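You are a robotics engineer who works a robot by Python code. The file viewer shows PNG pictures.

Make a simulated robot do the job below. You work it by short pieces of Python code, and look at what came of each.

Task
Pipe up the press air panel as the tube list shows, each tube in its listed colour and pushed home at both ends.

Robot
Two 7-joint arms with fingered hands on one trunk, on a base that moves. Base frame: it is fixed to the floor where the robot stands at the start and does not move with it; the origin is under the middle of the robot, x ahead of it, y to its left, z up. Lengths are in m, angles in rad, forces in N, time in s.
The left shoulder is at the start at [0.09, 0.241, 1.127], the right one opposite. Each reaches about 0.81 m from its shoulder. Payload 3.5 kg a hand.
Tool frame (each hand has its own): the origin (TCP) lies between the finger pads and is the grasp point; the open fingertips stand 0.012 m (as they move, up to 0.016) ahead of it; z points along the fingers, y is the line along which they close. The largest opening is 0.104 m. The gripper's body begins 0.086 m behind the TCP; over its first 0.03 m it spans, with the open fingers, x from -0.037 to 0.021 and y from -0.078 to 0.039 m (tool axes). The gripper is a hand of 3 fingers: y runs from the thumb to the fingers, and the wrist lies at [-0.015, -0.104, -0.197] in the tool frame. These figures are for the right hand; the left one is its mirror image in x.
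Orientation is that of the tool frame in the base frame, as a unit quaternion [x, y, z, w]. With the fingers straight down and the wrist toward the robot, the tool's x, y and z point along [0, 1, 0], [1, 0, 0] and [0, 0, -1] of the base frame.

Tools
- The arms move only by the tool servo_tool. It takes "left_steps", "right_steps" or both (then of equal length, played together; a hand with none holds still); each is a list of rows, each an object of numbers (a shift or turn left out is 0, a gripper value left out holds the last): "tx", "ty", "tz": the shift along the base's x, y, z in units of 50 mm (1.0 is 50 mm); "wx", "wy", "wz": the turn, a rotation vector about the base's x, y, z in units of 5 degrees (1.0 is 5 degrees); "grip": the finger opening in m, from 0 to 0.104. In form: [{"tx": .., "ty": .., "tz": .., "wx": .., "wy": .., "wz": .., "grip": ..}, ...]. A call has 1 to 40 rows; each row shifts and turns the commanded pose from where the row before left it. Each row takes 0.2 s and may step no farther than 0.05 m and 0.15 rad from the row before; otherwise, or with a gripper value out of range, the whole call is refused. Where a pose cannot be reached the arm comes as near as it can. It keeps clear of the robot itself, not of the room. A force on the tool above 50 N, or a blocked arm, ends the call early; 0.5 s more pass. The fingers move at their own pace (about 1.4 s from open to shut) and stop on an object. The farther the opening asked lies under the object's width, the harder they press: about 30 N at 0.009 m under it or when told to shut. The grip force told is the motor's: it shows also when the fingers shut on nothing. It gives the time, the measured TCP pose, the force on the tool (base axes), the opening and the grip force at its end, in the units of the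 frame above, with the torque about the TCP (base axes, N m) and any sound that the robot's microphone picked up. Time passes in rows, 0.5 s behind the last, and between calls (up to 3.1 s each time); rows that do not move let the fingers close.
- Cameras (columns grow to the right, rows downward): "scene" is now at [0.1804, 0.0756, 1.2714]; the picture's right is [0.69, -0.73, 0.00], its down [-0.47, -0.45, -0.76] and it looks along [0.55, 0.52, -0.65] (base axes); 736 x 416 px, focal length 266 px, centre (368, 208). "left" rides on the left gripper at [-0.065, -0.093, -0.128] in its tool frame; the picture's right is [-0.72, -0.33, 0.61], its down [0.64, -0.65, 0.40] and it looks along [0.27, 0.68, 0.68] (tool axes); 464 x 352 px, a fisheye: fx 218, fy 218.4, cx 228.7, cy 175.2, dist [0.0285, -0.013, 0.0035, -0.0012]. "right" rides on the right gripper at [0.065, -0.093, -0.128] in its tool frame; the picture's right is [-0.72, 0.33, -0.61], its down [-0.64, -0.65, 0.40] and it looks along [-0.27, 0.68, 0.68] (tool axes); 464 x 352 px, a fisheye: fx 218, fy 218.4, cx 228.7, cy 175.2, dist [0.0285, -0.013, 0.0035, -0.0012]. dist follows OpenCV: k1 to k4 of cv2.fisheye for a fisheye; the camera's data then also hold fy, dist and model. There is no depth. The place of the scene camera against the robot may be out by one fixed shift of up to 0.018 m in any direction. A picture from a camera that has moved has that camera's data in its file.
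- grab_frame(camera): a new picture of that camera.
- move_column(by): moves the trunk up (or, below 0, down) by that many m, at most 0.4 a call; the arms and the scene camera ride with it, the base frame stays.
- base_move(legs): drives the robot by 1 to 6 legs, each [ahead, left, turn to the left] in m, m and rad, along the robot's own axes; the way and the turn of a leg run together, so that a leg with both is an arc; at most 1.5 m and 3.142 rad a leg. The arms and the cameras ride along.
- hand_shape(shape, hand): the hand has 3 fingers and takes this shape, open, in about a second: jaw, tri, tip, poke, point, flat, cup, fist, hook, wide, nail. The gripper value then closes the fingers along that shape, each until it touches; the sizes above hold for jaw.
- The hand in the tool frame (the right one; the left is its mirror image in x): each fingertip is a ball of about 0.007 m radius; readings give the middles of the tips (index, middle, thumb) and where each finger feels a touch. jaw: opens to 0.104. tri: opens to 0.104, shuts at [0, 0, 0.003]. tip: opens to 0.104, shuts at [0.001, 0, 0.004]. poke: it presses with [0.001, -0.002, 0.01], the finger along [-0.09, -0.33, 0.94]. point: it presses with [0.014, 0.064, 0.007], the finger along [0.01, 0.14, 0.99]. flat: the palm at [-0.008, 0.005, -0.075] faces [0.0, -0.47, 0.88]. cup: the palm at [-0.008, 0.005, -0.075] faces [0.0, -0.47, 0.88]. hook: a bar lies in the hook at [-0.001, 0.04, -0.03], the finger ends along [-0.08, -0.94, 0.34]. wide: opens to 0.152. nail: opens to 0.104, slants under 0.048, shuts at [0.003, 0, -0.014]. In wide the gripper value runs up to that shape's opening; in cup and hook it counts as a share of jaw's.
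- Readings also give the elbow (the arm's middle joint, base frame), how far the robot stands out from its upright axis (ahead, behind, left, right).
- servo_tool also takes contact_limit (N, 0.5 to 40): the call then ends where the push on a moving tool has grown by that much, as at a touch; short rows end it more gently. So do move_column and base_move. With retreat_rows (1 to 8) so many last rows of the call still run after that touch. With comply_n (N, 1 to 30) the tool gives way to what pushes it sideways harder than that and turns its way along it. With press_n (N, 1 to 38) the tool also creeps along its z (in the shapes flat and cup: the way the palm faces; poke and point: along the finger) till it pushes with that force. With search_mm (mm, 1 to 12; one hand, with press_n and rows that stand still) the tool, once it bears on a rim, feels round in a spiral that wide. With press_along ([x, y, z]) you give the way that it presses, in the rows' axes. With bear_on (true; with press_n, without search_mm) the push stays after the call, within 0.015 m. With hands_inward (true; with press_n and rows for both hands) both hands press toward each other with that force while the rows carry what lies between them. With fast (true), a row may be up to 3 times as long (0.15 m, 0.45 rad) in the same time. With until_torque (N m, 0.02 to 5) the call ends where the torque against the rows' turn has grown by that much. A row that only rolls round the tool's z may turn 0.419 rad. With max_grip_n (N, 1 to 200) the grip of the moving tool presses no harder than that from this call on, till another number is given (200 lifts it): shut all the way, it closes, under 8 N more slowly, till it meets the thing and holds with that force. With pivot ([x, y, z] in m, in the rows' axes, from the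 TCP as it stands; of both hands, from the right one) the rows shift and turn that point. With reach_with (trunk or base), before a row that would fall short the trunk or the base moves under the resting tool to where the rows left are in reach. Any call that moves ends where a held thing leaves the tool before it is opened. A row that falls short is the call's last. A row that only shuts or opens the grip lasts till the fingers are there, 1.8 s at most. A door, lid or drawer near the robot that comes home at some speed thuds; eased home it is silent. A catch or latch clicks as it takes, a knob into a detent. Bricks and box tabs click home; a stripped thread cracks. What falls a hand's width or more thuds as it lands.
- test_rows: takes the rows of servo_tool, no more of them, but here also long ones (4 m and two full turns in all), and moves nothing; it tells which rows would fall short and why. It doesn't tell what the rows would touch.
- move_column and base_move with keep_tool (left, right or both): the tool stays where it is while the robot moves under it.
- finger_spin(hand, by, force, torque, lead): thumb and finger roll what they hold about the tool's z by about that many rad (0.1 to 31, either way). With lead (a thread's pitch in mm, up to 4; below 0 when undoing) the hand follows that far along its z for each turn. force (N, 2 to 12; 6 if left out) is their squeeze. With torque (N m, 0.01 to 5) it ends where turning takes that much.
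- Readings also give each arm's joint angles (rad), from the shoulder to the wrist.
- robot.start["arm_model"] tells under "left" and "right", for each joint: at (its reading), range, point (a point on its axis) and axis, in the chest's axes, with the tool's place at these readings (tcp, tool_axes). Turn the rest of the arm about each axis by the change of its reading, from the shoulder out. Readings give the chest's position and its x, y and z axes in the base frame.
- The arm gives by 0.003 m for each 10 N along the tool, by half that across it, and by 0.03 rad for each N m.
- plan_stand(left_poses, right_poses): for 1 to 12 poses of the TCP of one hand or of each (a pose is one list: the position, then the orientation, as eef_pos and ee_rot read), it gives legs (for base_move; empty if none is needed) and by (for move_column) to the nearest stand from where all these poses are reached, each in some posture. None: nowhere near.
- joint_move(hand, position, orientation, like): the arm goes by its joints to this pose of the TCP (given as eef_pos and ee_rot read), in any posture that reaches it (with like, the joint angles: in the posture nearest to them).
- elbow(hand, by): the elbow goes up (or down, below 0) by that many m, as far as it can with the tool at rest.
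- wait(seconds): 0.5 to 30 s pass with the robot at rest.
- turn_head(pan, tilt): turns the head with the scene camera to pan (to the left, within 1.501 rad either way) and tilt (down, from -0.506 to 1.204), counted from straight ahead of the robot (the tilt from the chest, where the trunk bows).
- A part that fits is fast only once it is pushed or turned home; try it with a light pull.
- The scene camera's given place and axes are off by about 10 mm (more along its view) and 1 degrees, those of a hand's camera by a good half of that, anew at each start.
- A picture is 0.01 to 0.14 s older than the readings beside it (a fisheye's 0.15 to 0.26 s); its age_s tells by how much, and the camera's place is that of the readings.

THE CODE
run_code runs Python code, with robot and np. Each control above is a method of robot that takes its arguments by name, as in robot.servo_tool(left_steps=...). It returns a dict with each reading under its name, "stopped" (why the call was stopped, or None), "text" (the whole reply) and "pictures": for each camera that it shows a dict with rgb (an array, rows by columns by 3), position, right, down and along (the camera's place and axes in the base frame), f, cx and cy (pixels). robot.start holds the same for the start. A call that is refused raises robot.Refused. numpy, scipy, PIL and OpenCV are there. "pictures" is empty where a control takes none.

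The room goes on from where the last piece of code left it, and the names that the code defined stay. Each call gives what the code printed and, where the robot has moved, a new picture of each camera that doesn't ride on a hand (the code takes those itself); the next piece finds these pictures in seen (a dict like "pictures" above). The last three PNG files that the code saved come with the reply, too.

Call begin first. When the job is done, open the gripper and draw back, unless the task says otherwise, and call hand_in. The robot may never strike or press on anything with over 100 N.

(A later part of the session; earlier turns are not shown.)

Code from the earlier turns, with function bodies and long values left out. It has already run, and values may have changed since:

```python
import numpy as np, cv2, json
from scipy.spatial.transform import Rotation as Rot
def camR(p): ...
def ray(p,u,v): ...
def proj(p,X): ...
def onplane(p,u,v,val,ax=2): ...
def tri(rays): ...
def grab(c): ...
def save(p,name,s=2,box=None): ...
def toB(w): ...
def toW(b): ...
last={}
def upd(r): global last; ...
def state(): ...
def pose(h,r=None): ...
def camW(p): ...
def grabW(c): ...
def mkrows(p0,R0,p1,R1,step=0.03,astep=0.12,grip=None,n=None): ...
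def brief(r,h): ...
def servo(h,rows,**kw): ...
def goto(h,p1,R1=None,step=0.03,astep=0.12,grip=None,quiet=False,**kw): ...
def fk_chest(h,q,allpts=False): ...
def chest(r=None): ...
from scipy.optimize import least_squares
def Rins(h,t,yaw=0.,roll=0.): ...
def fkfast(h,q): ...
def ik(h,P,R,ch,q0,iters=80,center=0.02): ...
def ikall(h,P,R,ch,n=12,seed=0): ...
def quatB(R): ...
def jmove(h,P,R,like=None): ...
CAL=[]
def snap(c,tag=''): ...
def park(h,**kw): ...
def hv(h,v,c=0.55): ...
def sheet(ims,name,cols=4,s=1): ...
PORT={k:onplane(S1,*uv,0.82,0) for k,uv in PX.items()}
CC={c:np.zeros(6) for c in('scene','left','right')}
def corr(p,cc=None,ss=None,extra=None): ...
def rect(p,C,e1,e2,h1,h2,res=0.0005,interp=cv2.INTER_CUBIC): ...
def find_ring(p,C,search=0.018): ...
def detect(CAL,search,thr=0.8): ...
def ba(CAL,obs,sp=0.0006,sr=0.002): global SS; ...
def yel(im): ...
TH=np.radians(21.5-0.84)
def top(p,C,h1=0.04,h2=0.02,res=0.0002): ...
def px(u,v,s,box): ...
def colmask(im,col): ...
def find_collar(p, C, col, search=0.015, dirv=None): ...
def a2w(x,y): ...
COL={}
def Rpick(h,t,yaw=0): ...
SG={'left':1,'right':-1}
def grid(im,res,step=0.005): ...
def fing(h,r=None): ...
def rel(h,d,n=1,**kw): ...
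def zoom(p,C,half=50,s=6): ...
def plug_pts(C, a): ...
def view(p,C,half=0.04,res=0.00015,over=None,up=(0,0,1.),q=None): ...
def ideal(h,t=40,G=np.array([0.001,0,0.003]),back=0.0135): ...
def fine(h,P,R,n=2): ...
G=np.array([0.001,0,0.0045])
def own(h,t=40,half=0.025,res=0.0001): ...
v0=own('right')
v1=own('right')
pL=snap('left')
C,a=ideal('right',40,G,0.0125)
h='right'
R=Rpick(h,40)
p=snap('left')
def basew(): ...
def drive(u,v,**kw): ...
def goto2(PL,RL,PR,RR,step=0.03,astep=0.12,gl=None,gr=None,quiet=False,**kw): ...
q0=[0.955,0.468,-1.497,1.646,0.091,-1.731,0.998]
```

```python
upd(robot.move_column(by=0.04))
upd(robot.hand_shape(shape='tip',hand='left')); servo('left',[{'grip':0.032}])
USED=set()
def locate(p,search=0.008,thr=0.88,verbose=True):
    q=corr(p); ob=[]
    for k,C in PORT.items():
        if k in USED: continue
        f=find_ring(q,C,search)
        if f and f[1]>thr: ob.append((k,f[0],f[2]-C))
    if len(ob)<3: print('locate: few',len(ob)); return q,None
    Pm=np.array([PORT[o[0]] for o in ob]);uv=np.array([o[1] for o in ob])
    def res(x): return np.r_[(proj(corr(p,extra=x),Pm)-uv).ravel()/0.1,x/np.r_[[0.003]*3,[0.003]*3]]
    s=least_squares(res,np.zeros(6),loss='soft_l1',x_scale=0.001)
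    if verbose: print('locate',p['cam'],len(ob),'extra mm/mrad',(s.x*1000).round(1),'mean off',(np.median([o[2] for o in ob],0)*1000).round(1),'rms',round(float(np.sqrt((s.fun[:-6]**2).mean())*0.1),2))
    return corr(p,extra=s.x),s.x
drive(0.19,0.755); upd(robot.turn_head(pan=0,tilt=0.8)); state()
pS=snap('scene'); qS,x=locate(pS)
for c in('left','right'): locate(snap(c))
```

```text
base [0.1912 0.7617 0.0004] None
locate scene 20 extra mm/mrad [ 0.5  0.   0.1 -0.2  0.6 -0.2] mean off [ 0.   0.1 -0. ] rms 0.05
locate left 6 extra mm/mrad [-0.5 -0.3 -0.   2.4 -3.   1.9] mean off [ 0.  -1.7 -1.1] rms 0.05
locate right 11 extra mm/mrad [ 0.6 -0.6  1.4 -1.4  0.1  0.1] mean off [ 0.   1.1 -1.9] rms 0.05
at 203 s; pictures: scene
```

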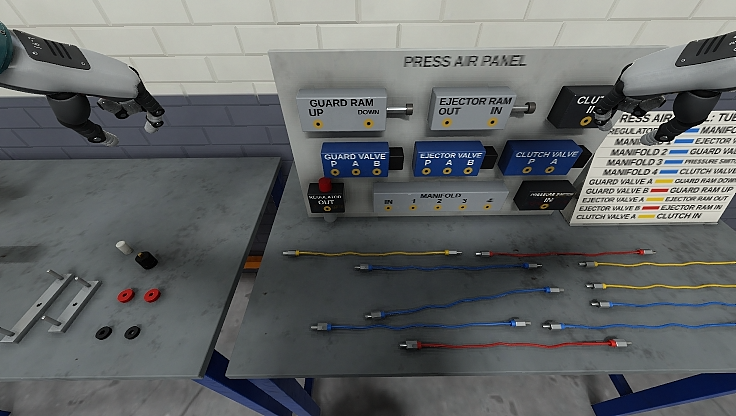

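```python
ZP=0.868
_t=np.linspace(0,2*np.pi,24,endpoint=False)
def cyl(C,a,s0,r0,s1,r1):
    e1=np.cross(a,[0,0,1.]);e1/=np.linalg.norm(e1);e2=np.cross(e1,a); ring=np.cos(_t)[:,None]*e1+np.sin(_t)[:,None]*e2
    return np.vstack([C+s0*a+r0*ring,C+s1*a+r1*ring])
def cscore(im,col):
    f=im.astype(np.float32); R,G,B=f[...,0],f[...,1],f[...,2]
    if col=='b': return (B-R)/(B+R+25)
    if col=='r': return (R-G)/(R+G+25)
    return (0.5*(R+G)-B)/(0.5*(R+G)+B+25)
SSF=6
def hullmask(q,X,o,shape):
    uv=(proj(q,X)-o+0.5)*SSF-0.5; m=np.zeros((shape[0]*SSF,shape[1]*SSF),np.uint8)
    cv2.fillConvexPoly(m,cv2.convexHull(np.round(uv*16).astype(np.int32)),1,cv2.LINE_8,4); return m
def render(q,C,a,o,shape,tl=0.014,ta=None):
    m=hullmask(q,cyl(C,a,-0.004,0.006,0.004,0.0067),o,shape)
    ta=a if ta is None else ta
    m|=hullmask(q,cyl(C-0.004*a,ta,0,0.0027,-tl-0.012,0.0027),o,shape)
    if (q['position']-C)@a>0.004:  # hex body in front hides part
        m&=1-hullmask(q,cyl(C,a,0.0042,0.0075,0.025,0.0075),o,shape)
    return cv2.GaussianBlur(cv2.resize(m.astype(np.float32),(shape[1],shape[0]),interpolation=cv2.INTER_AREA),(0,0),0.9)
def fit_plug(q,col,model,x0,steps,tl=0.014,iters=3):
    from scipy.optimize import minimize
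    x=np.array(x0,float); steps=np.array(steps,float)
    for it in range(iters):
        C,a=model(x)[:2]; reg=np.vstack([cyl(C,a,-0.004,0.011,0.008,0.011),cyl(C,a,-0.004,0.011,-0.004-tl,0.008)])
        uv=proj(q,reg); o=np.floor(uv.min(0)).astype(int)-1; e=np.ceil(uv.max(0)).astype(int)+2
        H,W=q['rgb'].shape[:2]; o=np.maximum(o,0); e=np.minimum(e,[W,H])
        s=cscore(q['rgb'][o[1]:e[1],o[0]:e[0]],col); shape=s.shape
        w=cv2.resize(hullmask(q,reg,o,shape).astype(np.float32),(shape[1],shape[0]),interpolation=cv2.INTER_AREA)>0.5
        sv=s[w]; sv=np.clip(sv,None,np.percentile(sv,85)); sv=sv-sv.mean(); sv/=np.linalg.norm(sv)
        def f(y):
            mm=model(x+y*steps); m=render(q,mm[0],mm[1],o,shape,tl,mm[2] if len(mm)>2 else None)[w]; m=m-m.mean(); return -(m@sv)/(np.linalg.norm(m)+1e-9)
        n=len(x); r=minimize(f,np.zeros(n),method='Nelder-Mead',options=dict(initial_simplex=np.vstack([np.zeros(n),np.eye(n)*(1 if it<1 else 0.4)]),xatol=0.02,fatol=1e-4,maxfev=150))
        x=x+r.x*steps
    return x,-r.fun
def tabmodel(x): return np.array([x[0],x[1],ZP]),np.array([np.cos(x[2]),np.sin(x[2]),0])
def fit_table(q,col,C,yaw,tl=0.02):
    return fit_plug(q,col,tabmodel,[C[0],C[1],yaw],[0.003,0.003,0.1],tl)
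for k in('y1','r2','b1','b3','r1'):
    for h in('left','right'):
        x,sc=fit_table(qS,k[0],COL[k][h],SG[h]*np.pi/2); print(k,h,x[:2],round(np.degrees(x[2]),1),round(sc,3),COL[k][h][:2])
PB=0.0125
def pickpose(h,x,t=40,dz=0.):
    C,a=tabmodel(x); R=Rins(h,t,np.degrees(x[2])); g=G*[-SG[h],1,1]
    return C+PB*a+[0,0,0.0012+dz]-R@g,R
XP={h:fit_table(qS,'y',COL['y1'][h],SG[h]*np.pi/2)[0] for h in SG}
for h in SG: XP[h][2]=SG[h]*np.pi/2
goto2(*pickpose('left',XP['left'],dz=0.16),*pickpose('right',XP['right'],dz=0.16),gl=0.03,gr=0.03)
r=goto2(*pickpose('left',XP['left'],dz=0.035),*pickpose('right',XP['right'],dz=0.035)); state()
print(r['left_joint angles'],r['right_joint angles'])
ims=[]
for h in SG:
    p=snap(h); q,_=locate(p); x,sc=fit_table(q,'y',XP[h],XP[h][2],0.03); print(h,x[:2],np.degrees(x[2]),sc,XP[h]); x2,sc=fit_table(corr(p),'y',XP[h],XP[h][2],0.03); print(h,x2[:2],np.degrees(x2[2]),sc)
    C,a=tabmodel(x); ims.append(view(p,C+0.01*a,0.03,0.0001,over=plug_pts(C,a),q=q)[0])
sheet(ims,'a.png',2)
```

```text
y1 left [0.7216 0.9467] 85.9 0.862 [0.7205 0.9492]
y1 right [0.7181 0.5616] -90.6 0.869 [0.7173 0.5613]
r2 left [0.7126 0.4507] 89.6 0.977 [0.7116 0.451 ]
r2 right [0.7129 0.063 ] -90.1 0.96 [0.7112 0.0629]
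b1 left [0.6755 0.7603] 92.2 0.915 [0.6749 0.7615]
b1 right [0.6767 0.374 ] -88.8 0.969 [0.6753 0.3733]
b3 left [0.5332 0.8475] 90.9 0.96 [0.5329 0.8492]
b3 right [0.5373 0.461 ] -88.9 0.95 [0.5357 0.4612]
r1 left [0.496  0.6649] 90.2 0.981 [0.4954 0.6659]
r1 right [0.4958 0.2781] -90.0 0.977 [0.4944 0.2778]
left t 205.3 pos [0.721  0.9561 1.0333] F [-0.5 -0.5 -0.2] w 0.0292 gf 0.1 stop None
right t 205.3 pos [0.7183 0.5497 1.0346] F [ 0.   0.3 -0.8] w 0.0306 gf 0.1 stop None
left t 206.8 pos [0.7223 0.9584 0.9068] F [-0.  -0.1 -1.6] w 0.0292 gf 0.1 stop None
right t 206.8 pos [0.717  0.553  0.9079] F [-0.3  0.3 -0.8] w 0.0306 gf 0.1 stop None
[0.843, 0.283, -1.246, 1.351, -0.072, -1.6, 0.778] [0.857, 0.326, -1.285, 1.393, -0.038, -1.602, 0.806]
locate: few 2
left [0.7218 0.9476] 87.22352028232736 0.9863896369934082 [0.7216 0.9467 1.5708]
left [0.7218 0.9476] 87.22352028232736 0.9863896369934082
locate: few 2
right [0.7173 0.5617] -88.12545730208075 0.9839426875114441 [ 0.7181  0.5616 -1.5708]
right [0.7173 0.5617] -88.12545730208075 0.9839426875114441
at 207 s; pictures: scene, a.png
```

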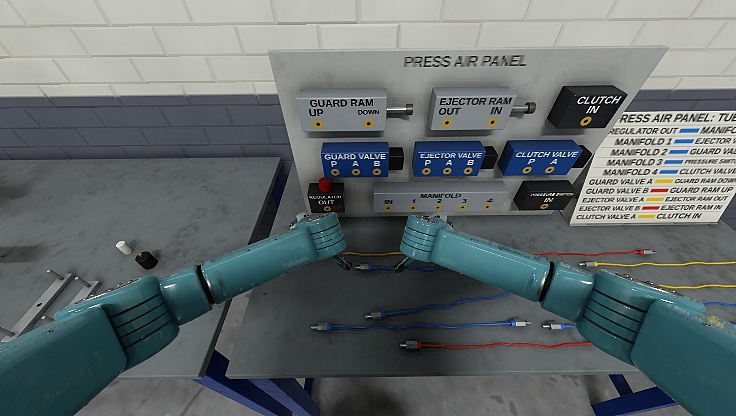

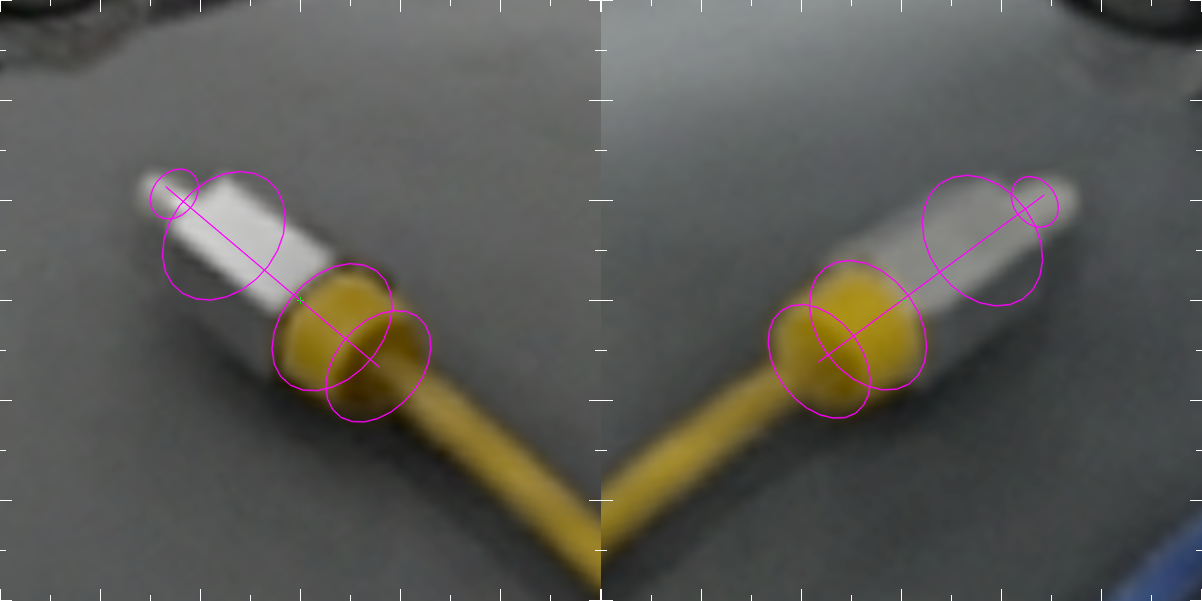

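```python
def pinch(h,x,t=40):
    P,R=pickpose(h,x,t)
    goto(h,P+[0,0,0.012],R,step=0.01,quiet=True); goto(h,P+[0,0,0.005],R,step=0.004,quiet=True)
    p0=pose(h)[0]
    r=servo(h,mkrows(p0,R,[P[0],P[1],P[2]-0.005],R,n=6),contact_limit=2.0); zt=pose(h)[0][2]
    print(h,'touch z',round(zt,4),bool(r['stopped']),'xy err',((pose(h)[0]-P)[:2]*1000).round(1),r.get(h+'_touch'))
    servo(h,[{'tz':0.0014/0.05}])
    servo(h,[{'grip':0.024}]); r=servo(h,[{'grip':0.0},{},{},{}]); brief(r,h); fing(h)
XP['left'][:2]=[0.7214,0.9476]; XP['right'][:2]=[0.7173,0.5617]
for h in SG: pinch(h,XP[h])
# in-hand model: tool-frame pinch point + base plug pose, turned by yaw,pitch about the pinch
def a_tool(h,t=40): return Rins(h,t).T@np.array([1.,0,0])
def tool_cam(p):
    q=corr(p); P,R=p['tool']; q=dict(q)
    Ri=Rins(p['cam'],40)@R.T   # express in 'insert-aligned' hand frame, origin at TCP
    q['position']=Ri@(q['position']-P)
    for k in('right','down','along'): q[k]=Ri@q[k]
    return q
GH=Rins('right',40)@G; print(GH)
def base_fit(h,col):
    p=snap(h); q=tool_cam(p)
    m=lambda x:(np.array([x[0],x[1],x[2]]),np.array([1.,0,0]))
    zz=ZP-p['tool'][0][2]
    x,sc=fit_plug(q,col,lambda x:m([x[0],x[1],zz]),[GH[0]-PB,0],[0.002,0.002])
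    return np.array([x[0],x[1],zz]),sc,p
state(); BASE={}
for h in SG:
    C,sc,p=base_fit(h,'y'); BASE[h]=C; print(h,C,sc,'rel pinch',C-GH)
```

```text
left touch z 0.8714 True xy err [-0.3  0.2] [[-0.0029, 0.0241, 0.0117], None, None]
left t 214.2 pos [0.7205 0.9583 0.8727] F [ 0.6 -0.  -1.1] w 0.0084 gf 30.1 stop None
  tips [[-0.0011, 0.012, 0.0036], [0.0079, -0.0024, -0.0577], [-0.0002, -0.0111, 0.0033]] touch [[-0.0005, 0.0076, 0.0042], None, [-0.0016, -0.0085, 0.0036]] w 0.0084 gf 30.1
right touch z 0.8728 True xy err [0.4 0.6] [[0.0025, 0.0246, 0.0134], None, None]
right t 221.2 pos [0.7183 0.551  0.8724] F [-0.3  0.3 -0.2] w 0.0093 gf 13.4 stop None
  tips [[0.0003, 0.0112, 0.0035], [-0.0091, -0.0027, -0.0584], [-0.0002, -0.0137, 0.0028]] touch [[0.0012, 0.0078, 0.0043], None, [0.0014, -0.0084, 0.0045]] w 0.0093 gf 13.4
[ 0.0021  0.     -0.0041]
left [-0.0131  0.002  -0.0047] 0.9659366607666016 rel pinch [-0.0152  0.002  -0.0006]
right [-0.0093 -0.0011 -0.0045] 0.9799529910087585 rel pinch [-0.0114 -0.0011 -0.0004]
at 222 s; pictures: scene
```

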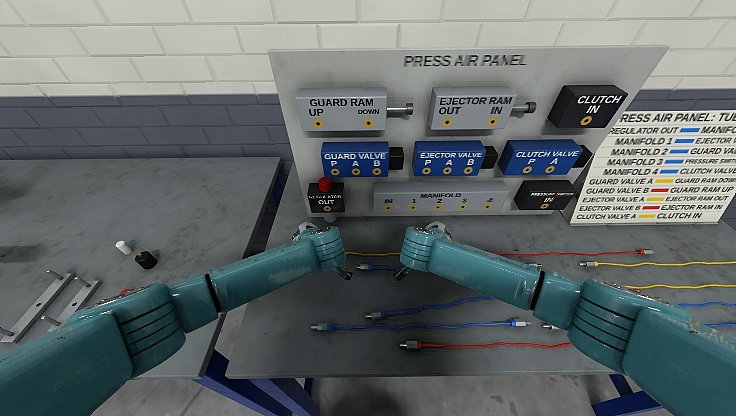

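```python
def rotmodel(C0):
    def m(x):
        Rm=Rot.from_euler('zy',[x[0],-x[1]]).as_matrix()   # yaw left, pitch up
        a=Rm@np.array([1.,0,0]); ta=Rot.from_euler('zy',[x[0]+x[2],-x[1]]).as_matrix()@np.array([1.,0,0])
        return GH+Rm@(C0-GH),a,ta
    return m
INH={}
def track(h,col,show=True,x0=None,tl=0.008):
    p=snap(h); q=tool_cam(p); m=rotmodel(BASE[h])
    x,sc=fit_plug(q,col,m,[0,0,0] if x0 is None else x0,[0.08,0.08,0.1],tl)
    C,a,_=m(x); INH[h]=(C,a,x)
    print(h,'yaw %.1f pitch %.1f tube %.1f score %.3f'%(*np.degrees(x),sc),'tip',((C+0.0385*a)*1000).round(1))
    return view(p,GH+[-0.006,0,0],0.025,0.000125,over=plug_pts(C,a),q=q)[0]
ims=[track(h,'y') for h in SG]
pl,pr=pose('left')[0],pose('right')[0]
goto2(pl+[0,-0.005,0.05],None,pr+[0,0.005,0.05],None,step=0.01); state()
ims+=[track(h,'y') for h in SG]
upd(robot.wait(seconds=8)); ims+=[track(h,'y') for h in SG]
for h in SG: fing(h)
goto2([0.64,0.86,1.0],Rins('left',40),[0.64,0.66,1.0],Rins('right',40),step=0.02,astep=0.1); state()
ims+=[track(h,'y') for h in SG]
for h in SG: fing(h)
sheet(ims,'a.png',4)
```

```text
left yaw 0.5 pitch -0.9 tube -4.8 score 0.966 tip [25.4  2.2 -5.1]
right yaw -0.5 pitch 0.3 tube -0.4 score 0.978 tip [29.2 -1.4 -4.4]
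left t 223.3 pos [0.7218 0.9531 0.9221] F [ 0.3 -0.2  0.1] w 0.0084 gf 30.3 stop None
right t 223.3 pos [0.718  0.5567 0.9224] F [ 0.4 -0.  -0.3] w 0.0091 gf 13.8 stop None
left yaw -7.7 pitch -8.6 tube -9.7 score 0.948 tip [25.1 -1.2 -8.2]
right yaw 10.6 pitch -0.7 tube -7.9 score 0.928 tip [28.9  3.9 -4.8]
left yaw -9.1 pitch -8.4 tube -8.3 score 0.945 tip [25.1 -1.7 -8.1]
right yaw 9.1 pitch 0.4 tube -6.6 score 0.924 tip [29.   3.2 -4.3]
  tips [[-0.0019, 0.011, 0.0039], [0.0077, -0.0013, -0.058], [-0.0002, -0.0111, 0.0033]] touch [[-0.0011, 0.008, 0.0041], None, [-0.0011, -0.0083, 0.0041]] w 0.0083 gf 29.7
  tips [[0.0003, 0.0112, 0.0035], [-0.0085, -0.0015, -0.0581], [0.0014, -0.0145, 0.0033]] touch [[0.0023, 0.0071, 0.0041], None, [0.0024, -0.0091, 0.0037]] w 0.0089 gf 13.6
left t 235.6 pos [0.6408 0.86   1.0006] F [-0.2 -1.   0.5] w 0.0083 gf 29.6 stop None
right t 235.6 pos [0.6404 0.6588 1.001 ] F [ 0.5 -0.9 -0.3] w 0.0089 gf 13.6 stop None
left yaw 0.8 pitch 5.1 tube 4.4 score 0.969 tip [25.3  2.3 -2.6]
right yaw -13.2 pitch -1.6 tube 23.4 score 0.976 tip [28.2 -7.3 -5.2]
  tips [[-0.0019, 0.011, 0.0039], [0.0077, -0.0013, -0.058], [-0.0015, -0.0134, 0.0028]] touch [[-0.0011, 0.0078, 0.0035], None, [-0.0009, -0.0077, 0.0041]] w 0.0083 gf 30.1
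  tips [[0.0003, 0.0112, 0.0035], [-0.0085, -0.0015, -0.0581], [0.0014, -0.0145, 0.0033]] touch [[0.0016, 0.0075, 0.0048], None, [0.0016, -0.0096, 0.0042]] w 0.0089 gf 13.4
at 236 s; pictures: scene, a.png
```

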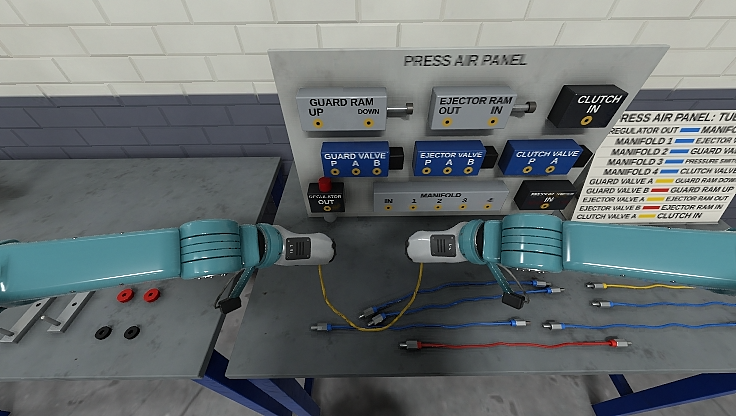

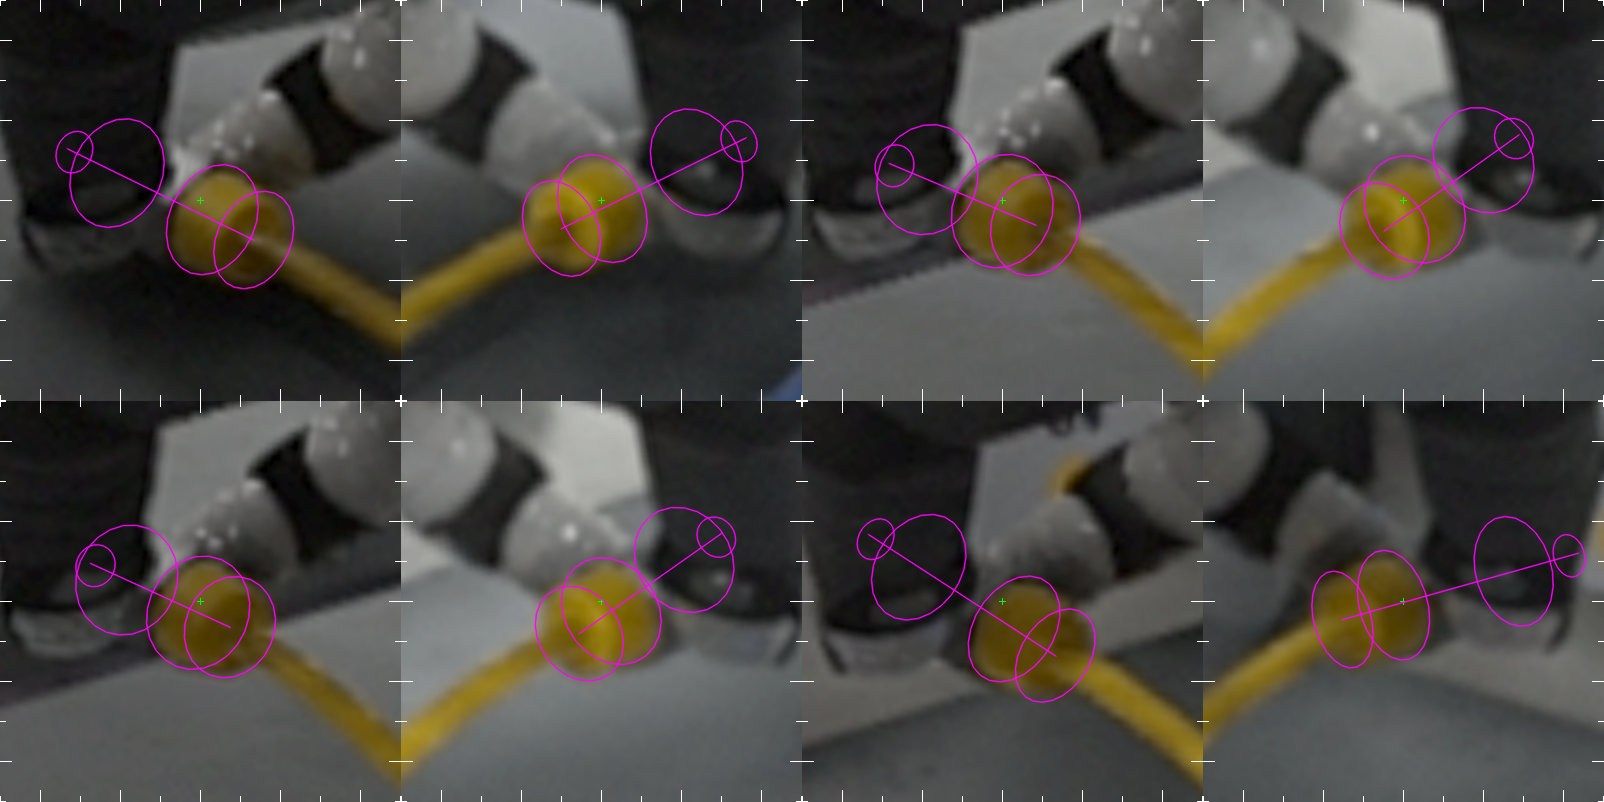

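```python
for h in SG:
    A=np.array([np.r_[tool_cam(p)['position'],Rot.from_matrix(camR(tool_cam(p))).as_rotvec()] for p in CAL if p['cam']==h])
    print(h,A.mean(0),A.std(0))
    for i in range(3):
        p=snap(h); print('  ',np.r_[tool_cam(p)['position'],Rot.from_matrix(camR(tool_cam(p))).as_rotvec()],p['position'],p['tool'][0])
r=robot.grab_frame(camera='left'); print(r.keys())
save(snap('scene'),'a.png',4,(280,220,680,380))
```

```text
left [-0.1319  0.0928  0.0603  0.853   1.7531 -0.4636] [0.0008 0.0011 0.0007 0.0024 0.0018 0.0013]
   [-0.1337  0.0941  0.0593  0.8508  1.756  -0.4638] [0.5057 0.953  1.0576] [0.6409 0.8601 1.0008]
   [-0.1337  0.0941  0.0593  0.8508  1.756  -0.4638] [0.5057 0.953  1.0576] [0.6409 0.8601 1.0008]
   [-0.1337  0.0941  0.0593  0.8508  1.756  -0.4638] [0.5057 0.953  1.0576] [0.6409 0.8601 1.0008]
right [-0.1316 -0.0947  0.058  -2.0633 -1.0265 -1.5091] [0.0012 0.0007 0.0007 0.0017 0.0023 0.0017]
   [-0.1307 -0.0934  0.0585 -2.0606 -1.027  -1.51  ] [0.5071 0.569  1.0606] [0.6402 0.6587 1.001 ]
   [-0.1307 -0.0934  0.0585 -2.0606 -1.027  -1.51  ] [0.5071 0.569  1.0606] [0.6402 0.6587 1.001 ]
   [-0.1307 -0.0934  0.0585 -2.0606 -1.027  -1.51  ] [0.5071 0.569  1.0606] [0.6402 0.6587 1.001 ]
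dict_keys(['stopped', 'text', 'taken', 'pictures'])
at 237 s; pictures: a.png
```

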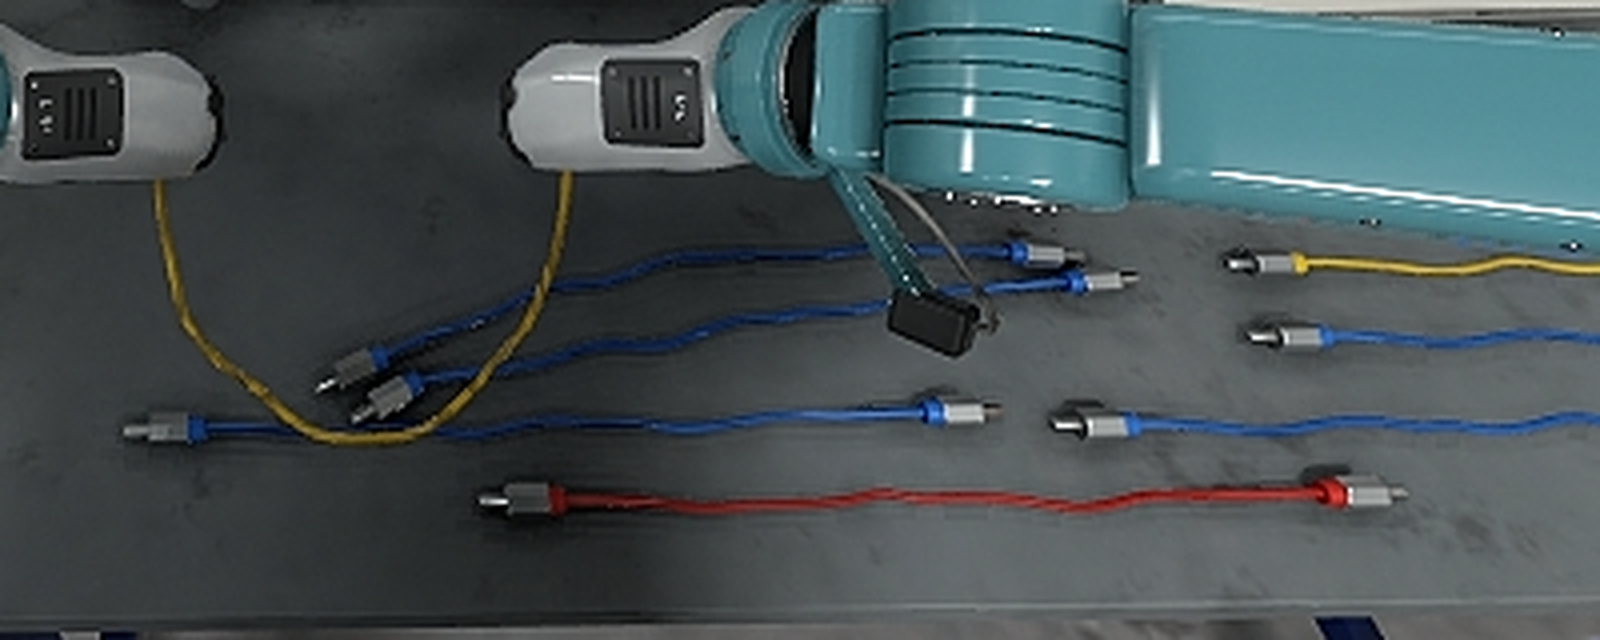

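```python
TC={}
def collect_tc(h,p):
    TCS[h].append(np.r_[tool_cam0(p)['position'],Rot.from_matrix(camR(tool_cam0(p))).as_rotvec()])
tool_cam0=tool_cam
TCS={h:[] for h in SG}
for p in CAL:
    if p['cam']!='scene': collect_tc(p['cam'],p)
_snap0=snap
def snap(c,tag=''):
    p=_snap0(c,tag)
    if c!='scene':
        v=np.r_[tool_cam0(p)['position'],Rot.from_matrix(camR(tool_cam0(p))).as_rotvec()]
        if np.abs(v-TCS[c][-1]).max()>1e-4 and np.abs(v-np.median(TCS[c],0))[:3].max()<0.004: TCS[c].append(v)
    return p
def freeze():
    for h in SG: TC[h]=np.mean(TCS[h],0); print(h,len(TCS[h]),TC[h])
def tool_cam(p):
    q=dict(p); v=TC[p['cam']]; q['position']=v[:3]; q['right'],q['down'],q['along']=Rot.from_rotvec(v[3:]).as_matrix().T; return q
freeze()
for h in SG:
    nom=Rins(h,40)@np.array([-SG[h]*0.065,-0.093,-0.128]); Rc=Rot.from_rotvec(TC[h][3:]).as_matrix(); print('nominal+cal',nom+Rc@CC[h][:3])
for h in SG: BASE[h]=GH+[-0.0125,0,-0.001]
ims=[]
for PL,PR in [([0.64,0.86,1.10],[0.64,0.66,1.10]),([0.64,0.90,1.10],[0.64,0.62,1.10]),([0.64,0.84,1.10],[0.64,0.68,1.10]),([0.64,0.85,1.18],[0.64,0.67,1.06])]:
    goto2(PL,Rins('left',40),PR,Rins('right',40),step=0.02,quiet=True); state()
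    ims+=[track(h,'y') for h in SG]
sheet(ims,'a.png',4)
```

```text
left 8 [-0.1319  0.0928  0.0603  0.853   1.7531 -0.4636]
right 8 [-0.1316 -0.0947  0.058  -2.0633 -1.0265 -1.5091]
nominal+cal [-0.1311  0.0934  0.0588]
nominal+cal [-0.1299 -0.0956  0.0566]
left yaw 1.1 pitch 0.6 tube -7.4 score 0.971 tip [28.1  0.5 -4.8]
right yaw -2.1 pitch 1.7 tube 4.9 score 0.977 tip [28.1 -0.9 -4.3]
left yaw 0.1 pitch 0.7 tube 1.9 score 0.961 tip [28.1  0.1 -4.8]
right yaw -2.5 pitch -0.4 tube 3.5 score 0.973 tip [28.1 -1.1 -5.2]
left yaw 0.1 pitch 1.6 tube -5.2 score 0.970 tip [28.1  0.1 -4.4]
right yaw -1.9 pitch 2.8 tube 3.0 score 0.965 tip [28.1 -0.9 -3.8]
left yaw -0.1 pitch -0.8 tube -11.6 score 0.910 tip [28.1 -0.1 -5.4]
right yaw -2.2 pitch 3.1 tube -7.1 score 0.975 tip [28.1 -1.  -3.7]
at 246 s; pictures: scene, a.png
```

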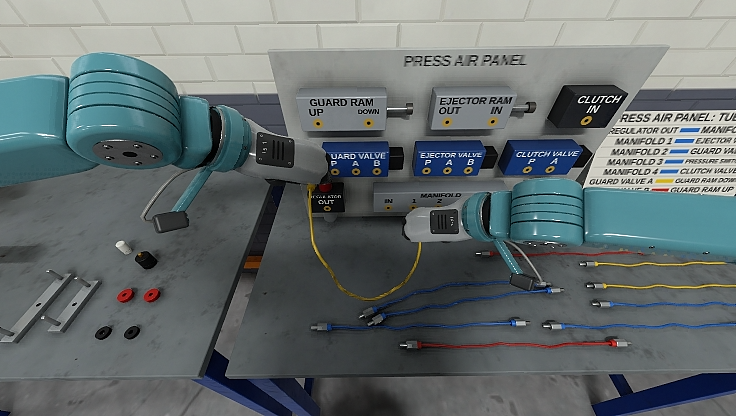

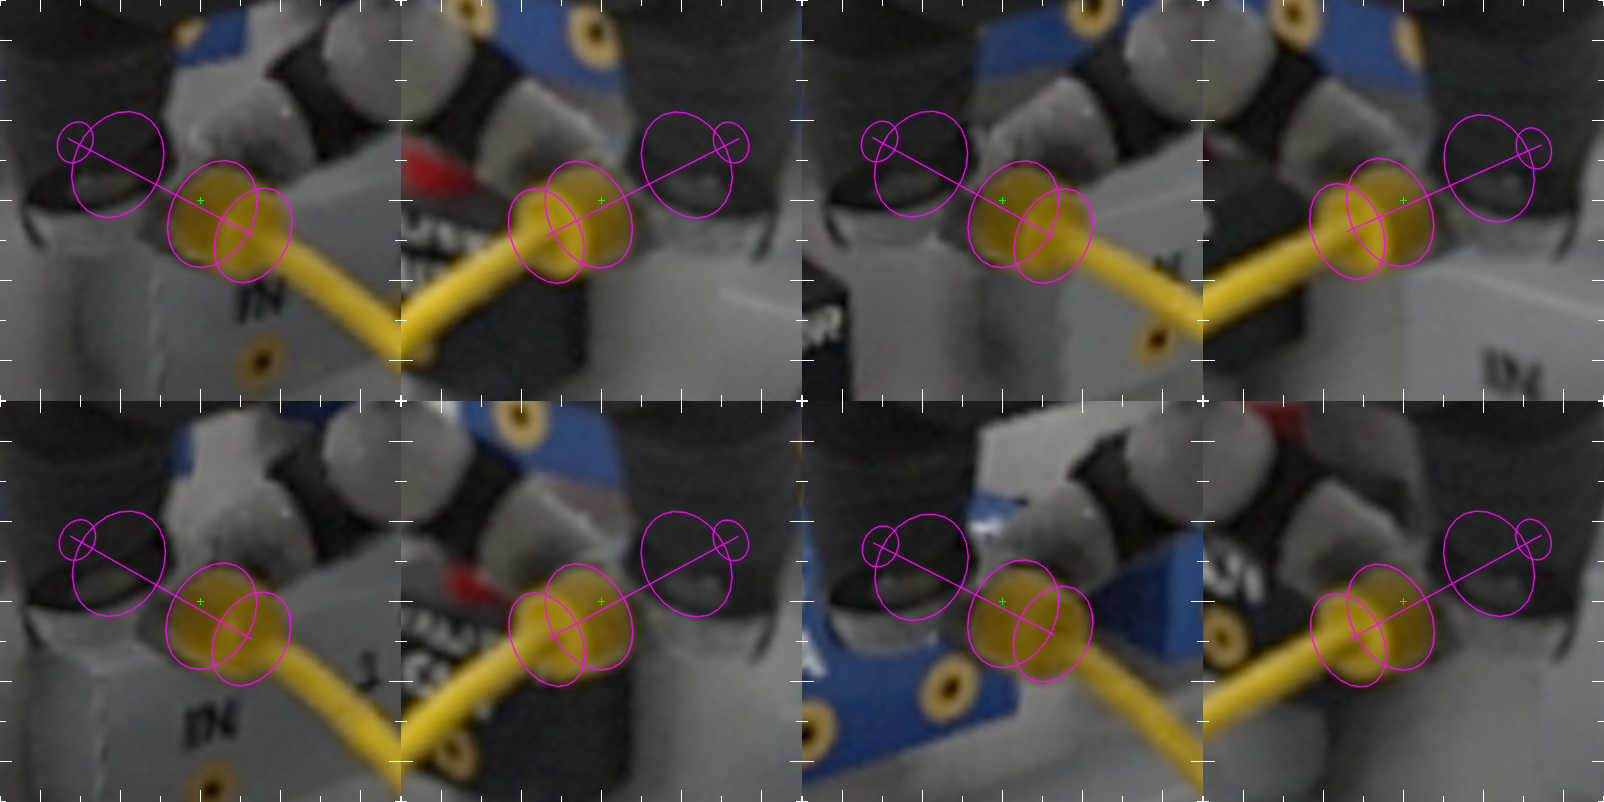

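```python
def flat2(u,vc,dz,sep=0.382):
    return (*pickpose('left',[u,vc+sep/2,np.pi/2],dz=dz),*pickpose('right',[u,vc-sep/2,-np.pi/2],dz=dz))
goto2([0.66,0.88,1.12],Rins('left',40),[0.66,0.64,1.12],Rins('right',40),quiet=True)
goto2(*flat2(0.68,0.76,0.22,0.37),step=0.02,astep=0.1)
drive(0.02,0.76); drive(0.0,-0.005)
goto2(*flat2(0.483,-0.003,0.06,0.378)); state()
for h in SG: fing(h)
save(snap('scene'),'a.png',2)
```

```text
left t 250.6 pos [0.681  0.9568 1.0952] F [-0.6 -0.1 -0.7] w 0.0107 gf 13.7 stop None
right t 250.6 pos [0.6791 0.5656 1.0912] F [-0.1  0.8  0.3] w 0.0089 gf 13.6 stop None
base [ 0.0267  0.7577 -0.0006] None
base [-0.005   0.0008  0.0014] None
left t 259.1 pos [0.4804 0.1972 0.9324] F [-0.6  0.4 -0.4] w 0.0108 gf 13.5 stop None
right t 259.1 pos [ 0.4814 -0.2026  0.9338] F [0.3 0.1 0.3] w 0.0097 gf 13.9 stop None
  tips [[-0.0019, 0.011, 0.0039], [0.0079, -0.0026, -0.0586], [-0.0004, -0.0134, 0.0036]] touch [[-0.0012, 0.0066, 0.0052], None, [-0.0004, -0.0079, 0.0037]] w 0.0108 gf 13.2
  tips [[-0.0002, 0.0118, 0.005], [-0.0085, -0.0015, -0.0581], [-0.0004, -0.0113, 0.0031]] touch [[0.0025, 0.0065, 0.0052], None, [0.0008, -0.0081, 0.0036]] w 0.0097 gf 14.4
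at 260 s; pictures: scene, a.png
```

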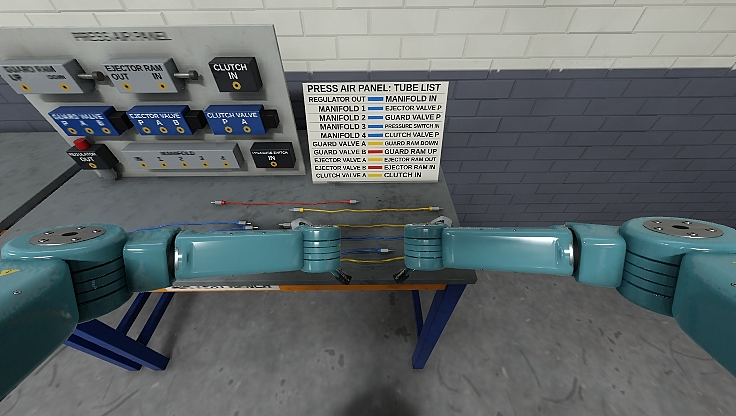

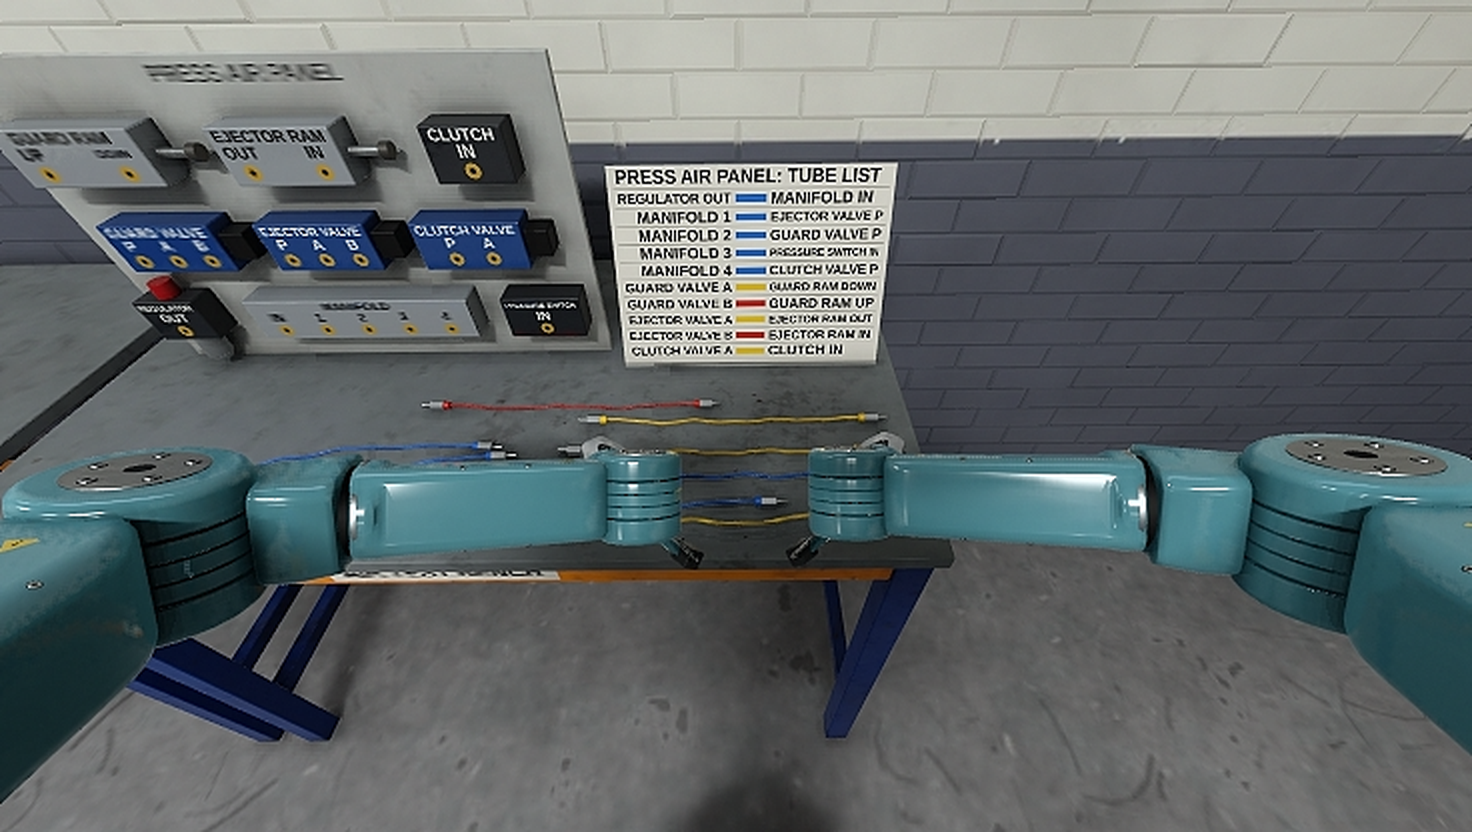

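```python
goto2(*flat2(0.484,-0.003,0.015,0.381),step=0.01,quiet=True)
goto2(*flat2(0.484,-0.003,0.002,0.383),step=0.004)
def open2(g=0.03): 
    return upd(robot.servo_tool(left_steps=[{'grip':g},{},{}],right_steps=[{'grip':g},{},{}]))
open2()
goto2(*flat2(0.484,-0.003,0.05,0.383),step=0.015,quiet=True)
def park2(z=1.2,du=0.45,dv=0.33):
    b=basew(); return goto2([b[0]+du,b[1]+dv,z],Rins('left',30,45),[b[0]+du,b[1]-dv,z],Rins('right',30,-45),quiet=True)
goto2(*flat2(0.484,-0.003,0.14,0.40),quiet=True); park2()
drive(0.17,0.256); state()
pS=snap('scene'); qS,_=locate(pS)
def topview(q,name='a.png',vc=0.38):
    im,X=rect(q,[0.63,vc,ZP],[0,-1,0],[-1,0,0],0.66,0.21,0.0008); save(im,name,1)
topview(qS)
```

```text
left t 262.3 pos [0.484  0.1997 0.875 ] F [ 0.6  1.  -0.1] w 0.0107 gf 13.4 stop None
right t 262.3 pos [ 0.484  -0.2043  0.8771] F [-0.6  0.6 -0.7] w 0.0106 gf 13.2 stop None
base [0.1696 0.2536 0.0034] None
locate scene 16 extra mm/mrad [-0.6  0.4  0.2 -0.4 -0.3 -0.7] mean off [ 0.  0. -0.] rms 0.05
at 272 s; pictures: scene, a.png
```

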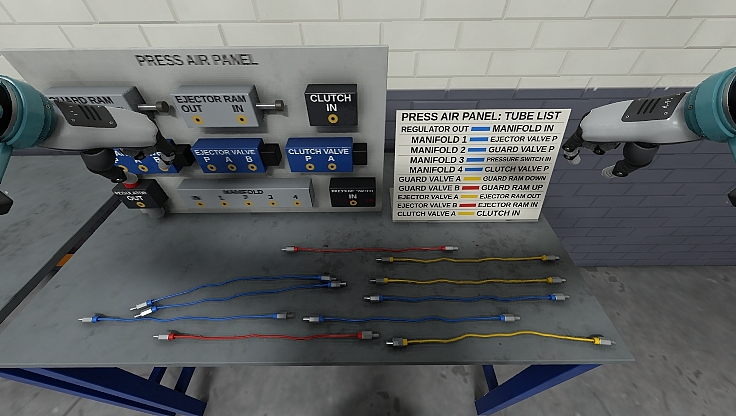

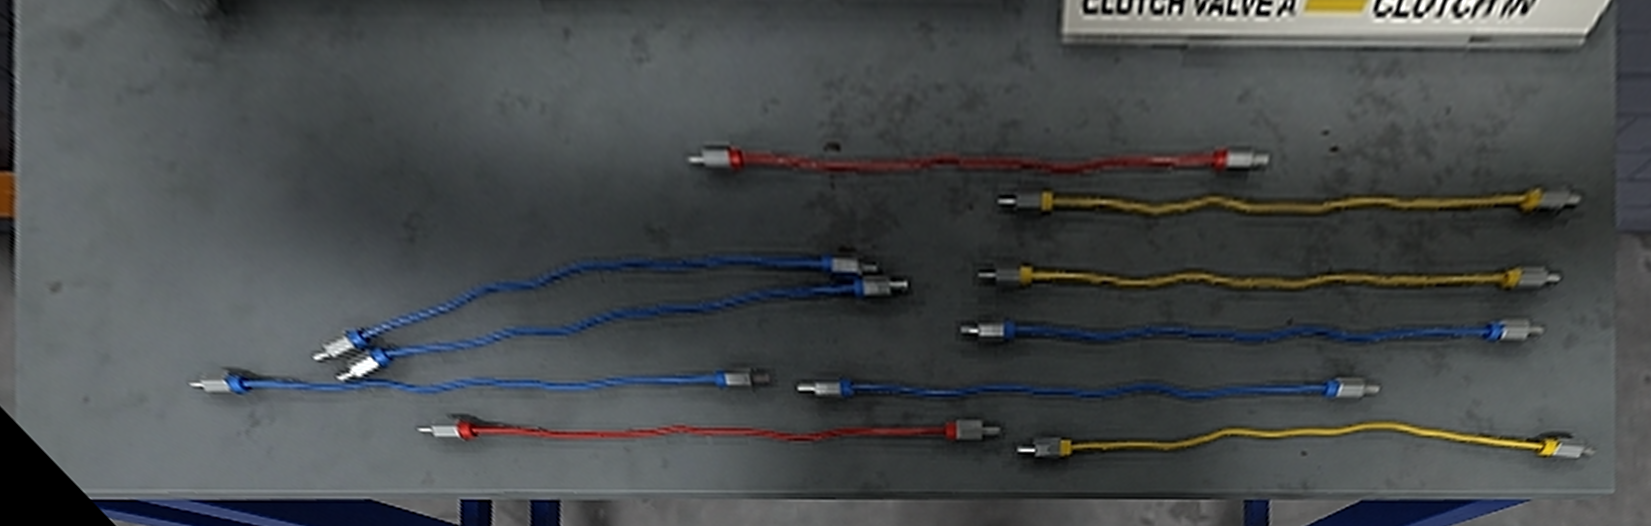

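```python
def world_cam(p):
    # constant mount + mean of the two noisy pose sources
    q=corr(p); P,R=p['tool']; t=tool_cam(p); Ri=R@Rins(p['cam'],40).T
    q['position']=0.5*(q['position']+P+Ri@t['position']); return q
def base_fit(h,col):
    p=snap(h); q=tool_cam(p); zz=0.5*(ZP-p['tool'][0][2])+0.5*(-0.0048)
    x,sc=fit_plug(q,col,lambda x:(np.array([x[0],x[1],zz]),np.array([np.cos(x[2]),np.sin(x[2]),0])),[GH[0]-PB,0,0],[0.002,0.002,0.05],tl=0.025)
    C=np.array([x[0],x[1],zz]); print(h,'base collar rel pinch',((C-GH)*1000).round(1),'yaw',round(np.degrees(x[2]),1),'sc',round(sc,3))
    return C,sc,p
def hover(col,XP,gl=0.029,gr=0.029,high=0.16):
    goto2(*pickpose('left',XP['left'],dz=high),*pickpose('right',XP['right'],dz=high),gl=gl,gr=gr,quiet=True)
    r=goto2(*pickpose('left',XP['left'],dz=0.035),*pickpose('right',XP['right'],dz=0.035),quiet=True); state()
    print(r['left_joint angles'],r['right_joint angles']); ims=[]
    for h in SG:
        p=snap(h); q=world_cam(p); x,sc=fit_table(q,col,XP[h],XP[h][2],0.025)
        d=(x[:2]-XP[h][:2]); print(h,'hand-cam shift',(d*1000).round(1),'dyaw',round(np.degrees(x[2]-XP[h][2]),1),round(sc,3))
        if sc>0.9 and np.abs(d).max()<0.004: XP[h][:2]+=0.5*d
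        C,a=tabmodel(XP[h]); ims.append(view(p,C+0.01*a,0.04,0.0002,over=plug_pts(C,a),q=q)[0])
    return ims
def scene_fit(k,q,keepyaw=True):
    XP={}
    for h in SG:
        x,sc=fit_table(q,k[0],COL[k][h],SG[h]*np.pi/2); print(k,h,x[:2],round(np.degrees(x[2]),1),round(sc,3))
        if keepyaw: x[2]=SG[h]*np.pi/2
        XP[h]=x
    return XP
def grasp(col,XP):
    for h in SG: pinch(h,XP[h])
    state()
    for h in SG: BASE[h]=base_fit(h,col)[0]
def lift(dz,shrink=0.004):
    pl,pr=pose('left')[0],pose('right')[0]; d=(pl-pr); d[2]=0; d/=np.linalg.norm(d)
    goto2(pl-d*shrink/2+[0,0,0.02],None,pr+d*shrink/2+[0,0,0.02],None,step=0.007,quiet=True)
    goto2(pl-d*shrink+[0,0,dz],None,pr+d*shrink+[0,0,dz],None,step=0.02,quiet=True)
    for h in SG: fing(h)
XP=scene_fit('r2',qS); ims=hover('r',XP); grasp('r',XP); lift(0.07); state()
ims+=[track(h,'r') for h in SG]; sheet(ims,'a.png',4)
```

```text
r2 left [0.7131 0.4514] 90.5 0.97
r2 right [0.7123 0.0648] -91.9 0.973
[1.136, 0.314, -1.682, 1.319, 0.279, -1.532, 1.047] [1.133, 0.311, -1.677, 1.316, 0.286, -1.541, 1.047]
left hand-cam shift [-1.6  0.1] dyaw -2.0 0.988
right hand-cam shift [1.2 0.2] dyaw 1.4 0.979
left touch z 0.871 True xy err [-0.   1.9] [None, None, [-0.0028, -0.0254, 0.0119]]
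left t 284.0 pos [0.7122 0.4625 0.8728] F [-0.7  0.4  1.5] w 0.0117 gf 12.9 stop None
  tips [[0.0005, 0.0134, 0.0041], [0.0093, -0.0028, -0.0564], [0.0, -0.0123, 0.0034]] touch [[-0.0003, 0.0097, 0.0038], None, [-0.0006, -0.0078, 0.0032]] w 0.0117 gf 12.9
right touch z 0.8709 True xy err [-0.2  0. ] [[0.0028, 0.0242, 0.0125], None, None]
right t 291.2 pos [0.7134 0.0544 0.8737] F [-0.2 -0.6  1.9] w 0.0087 gf 30.3 stop None
  tips [[0.001, 0.011, 0.0047], [-0.0095, -0.0028, -0.0579], [0.0009, -0.0116, 0.003]] touch [[0.0014, 0.0081, 0.0043], None, [0.0019, -0.008, 0.0028]] w 0.0087 gf 30.3
left base collar rel pinch [-13.5   0.3  -3.3] yaw -14.7 sc 0.967
right base collar rel pinch [-11.7   2.5  -1.3] yaw -0.5 sc 0.962
  !! err left 0.0047 0.5 [1.096, 0.298, -1.672, 1.279, 0.246, -1.51, 1.052]
  tips [[-0.0003, 0.0127, 0.0044], [0.0082, -0.0017, -0.0589], [-0.0025, -0.0121, 0.003]] touch [[-0.0018, 0.0089, 0.0047], None, [-0.0032, -0.0067, 0.0044]] w 0.011 gf 13.6
  tips [[0.001, 0.011, 0.0047], [-0.0084, -0.0022, -0.0589], [0.0019, -0.0134, 0.0029]] touch [[0.0017, 0.0074, 0.0045], None, [0.003, -0.0084, 0.0035]] w 0.0108 gf 13.3
left yaw 7.8 pitch -2.9 tube -16.6 score 0.968 tip [26.6  3.7 -8.6]
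right yaw 6.8 pitch -0.9 tube -1.3 score 0.935 tip [28.4  5.7 -5.8]
at 295 s; pictures: scene, a.png
```

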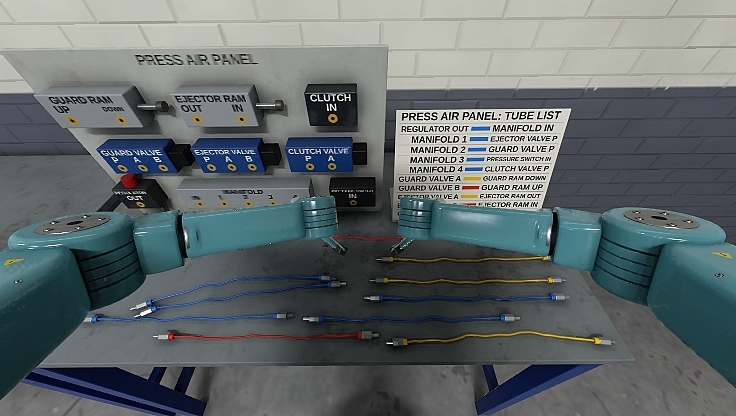

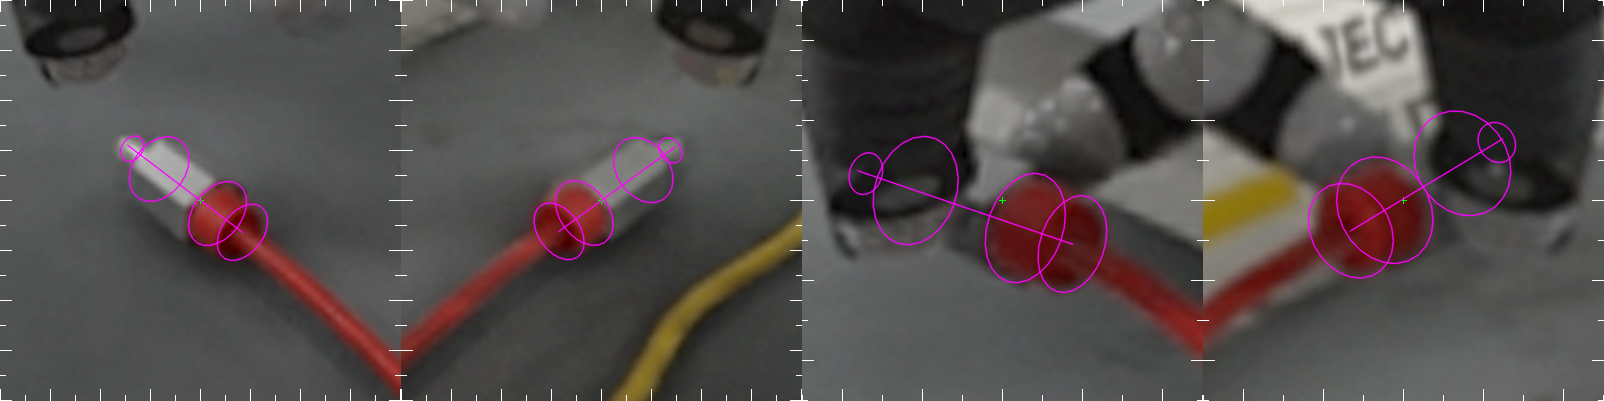

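```python
goto2(*flat2(0.69,0.258,0.09,0.372),step=0.015); state()
ims=[track(h,'r') for h in SG]
drive(0.17,0.02)
goto2(*flat2(0.726,0.015,0.05,0.378),step=0.015,quiet=True)
goto2(*flat2(0.726,0.015,0.012,0.381),step=0.01,quiet=True)
goto2(*flat2(0.726,0.015,0.002,0.383),step=0.004)
open2(0.028)
goto2(*flat2(0.726,0.015,0.05,0.383),step=0.015,quiet=True)
goto2(*flat2(0.69,0.015,0.14,0.40),quiet=True); park2(du=0.42)
drive(0.12,0.45); state()
pS=snap('scene'); qS,_=locate(pS); topview(qS); sheet(ims,'b.png',2)
```

```text
left t 296.4 pos [0.6898 0.4558 0.9635] F [-0.2  0.4 -0.2] w 0.011 gf 12.6 stop None
right t 296.4 pos [0.6888 0.0623 0.9636] F [ 0.1  0.4 -0.2] w 0.0107 gf 13.7 stop None
left yaw 7.3 pitch -3.1 tube -17.6 score 0.959 tip [26.6  3.4 -8.7]
right yaw 6.0 pitch -0.3 tube -1.4 score 0.942 tip [28.5  5.3 -5.5]
base [0.1701 0.0217 0.0004] None
left t 303.2 pos [0.7261 0.2179 0.8749] F [-0.5  0.5 -0.5] w 0.011 gf 13.4 stop None
right t 303.2 pos [ 0.7265 -0.1882  0.8752] F [-0.1  0.3  0.3] w 0.0109 gf 13.6 stop None
base [ 0.1226  0.4485 -0.0016] None
locate scene 20 extra mm/mrad [-0.4  0.1 -0.  -0.2 -0.3 -0.4] mean off [0.  0.2 0. ] rms 0.05
at 314 s; pictures: scene, a.png, b.png
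```

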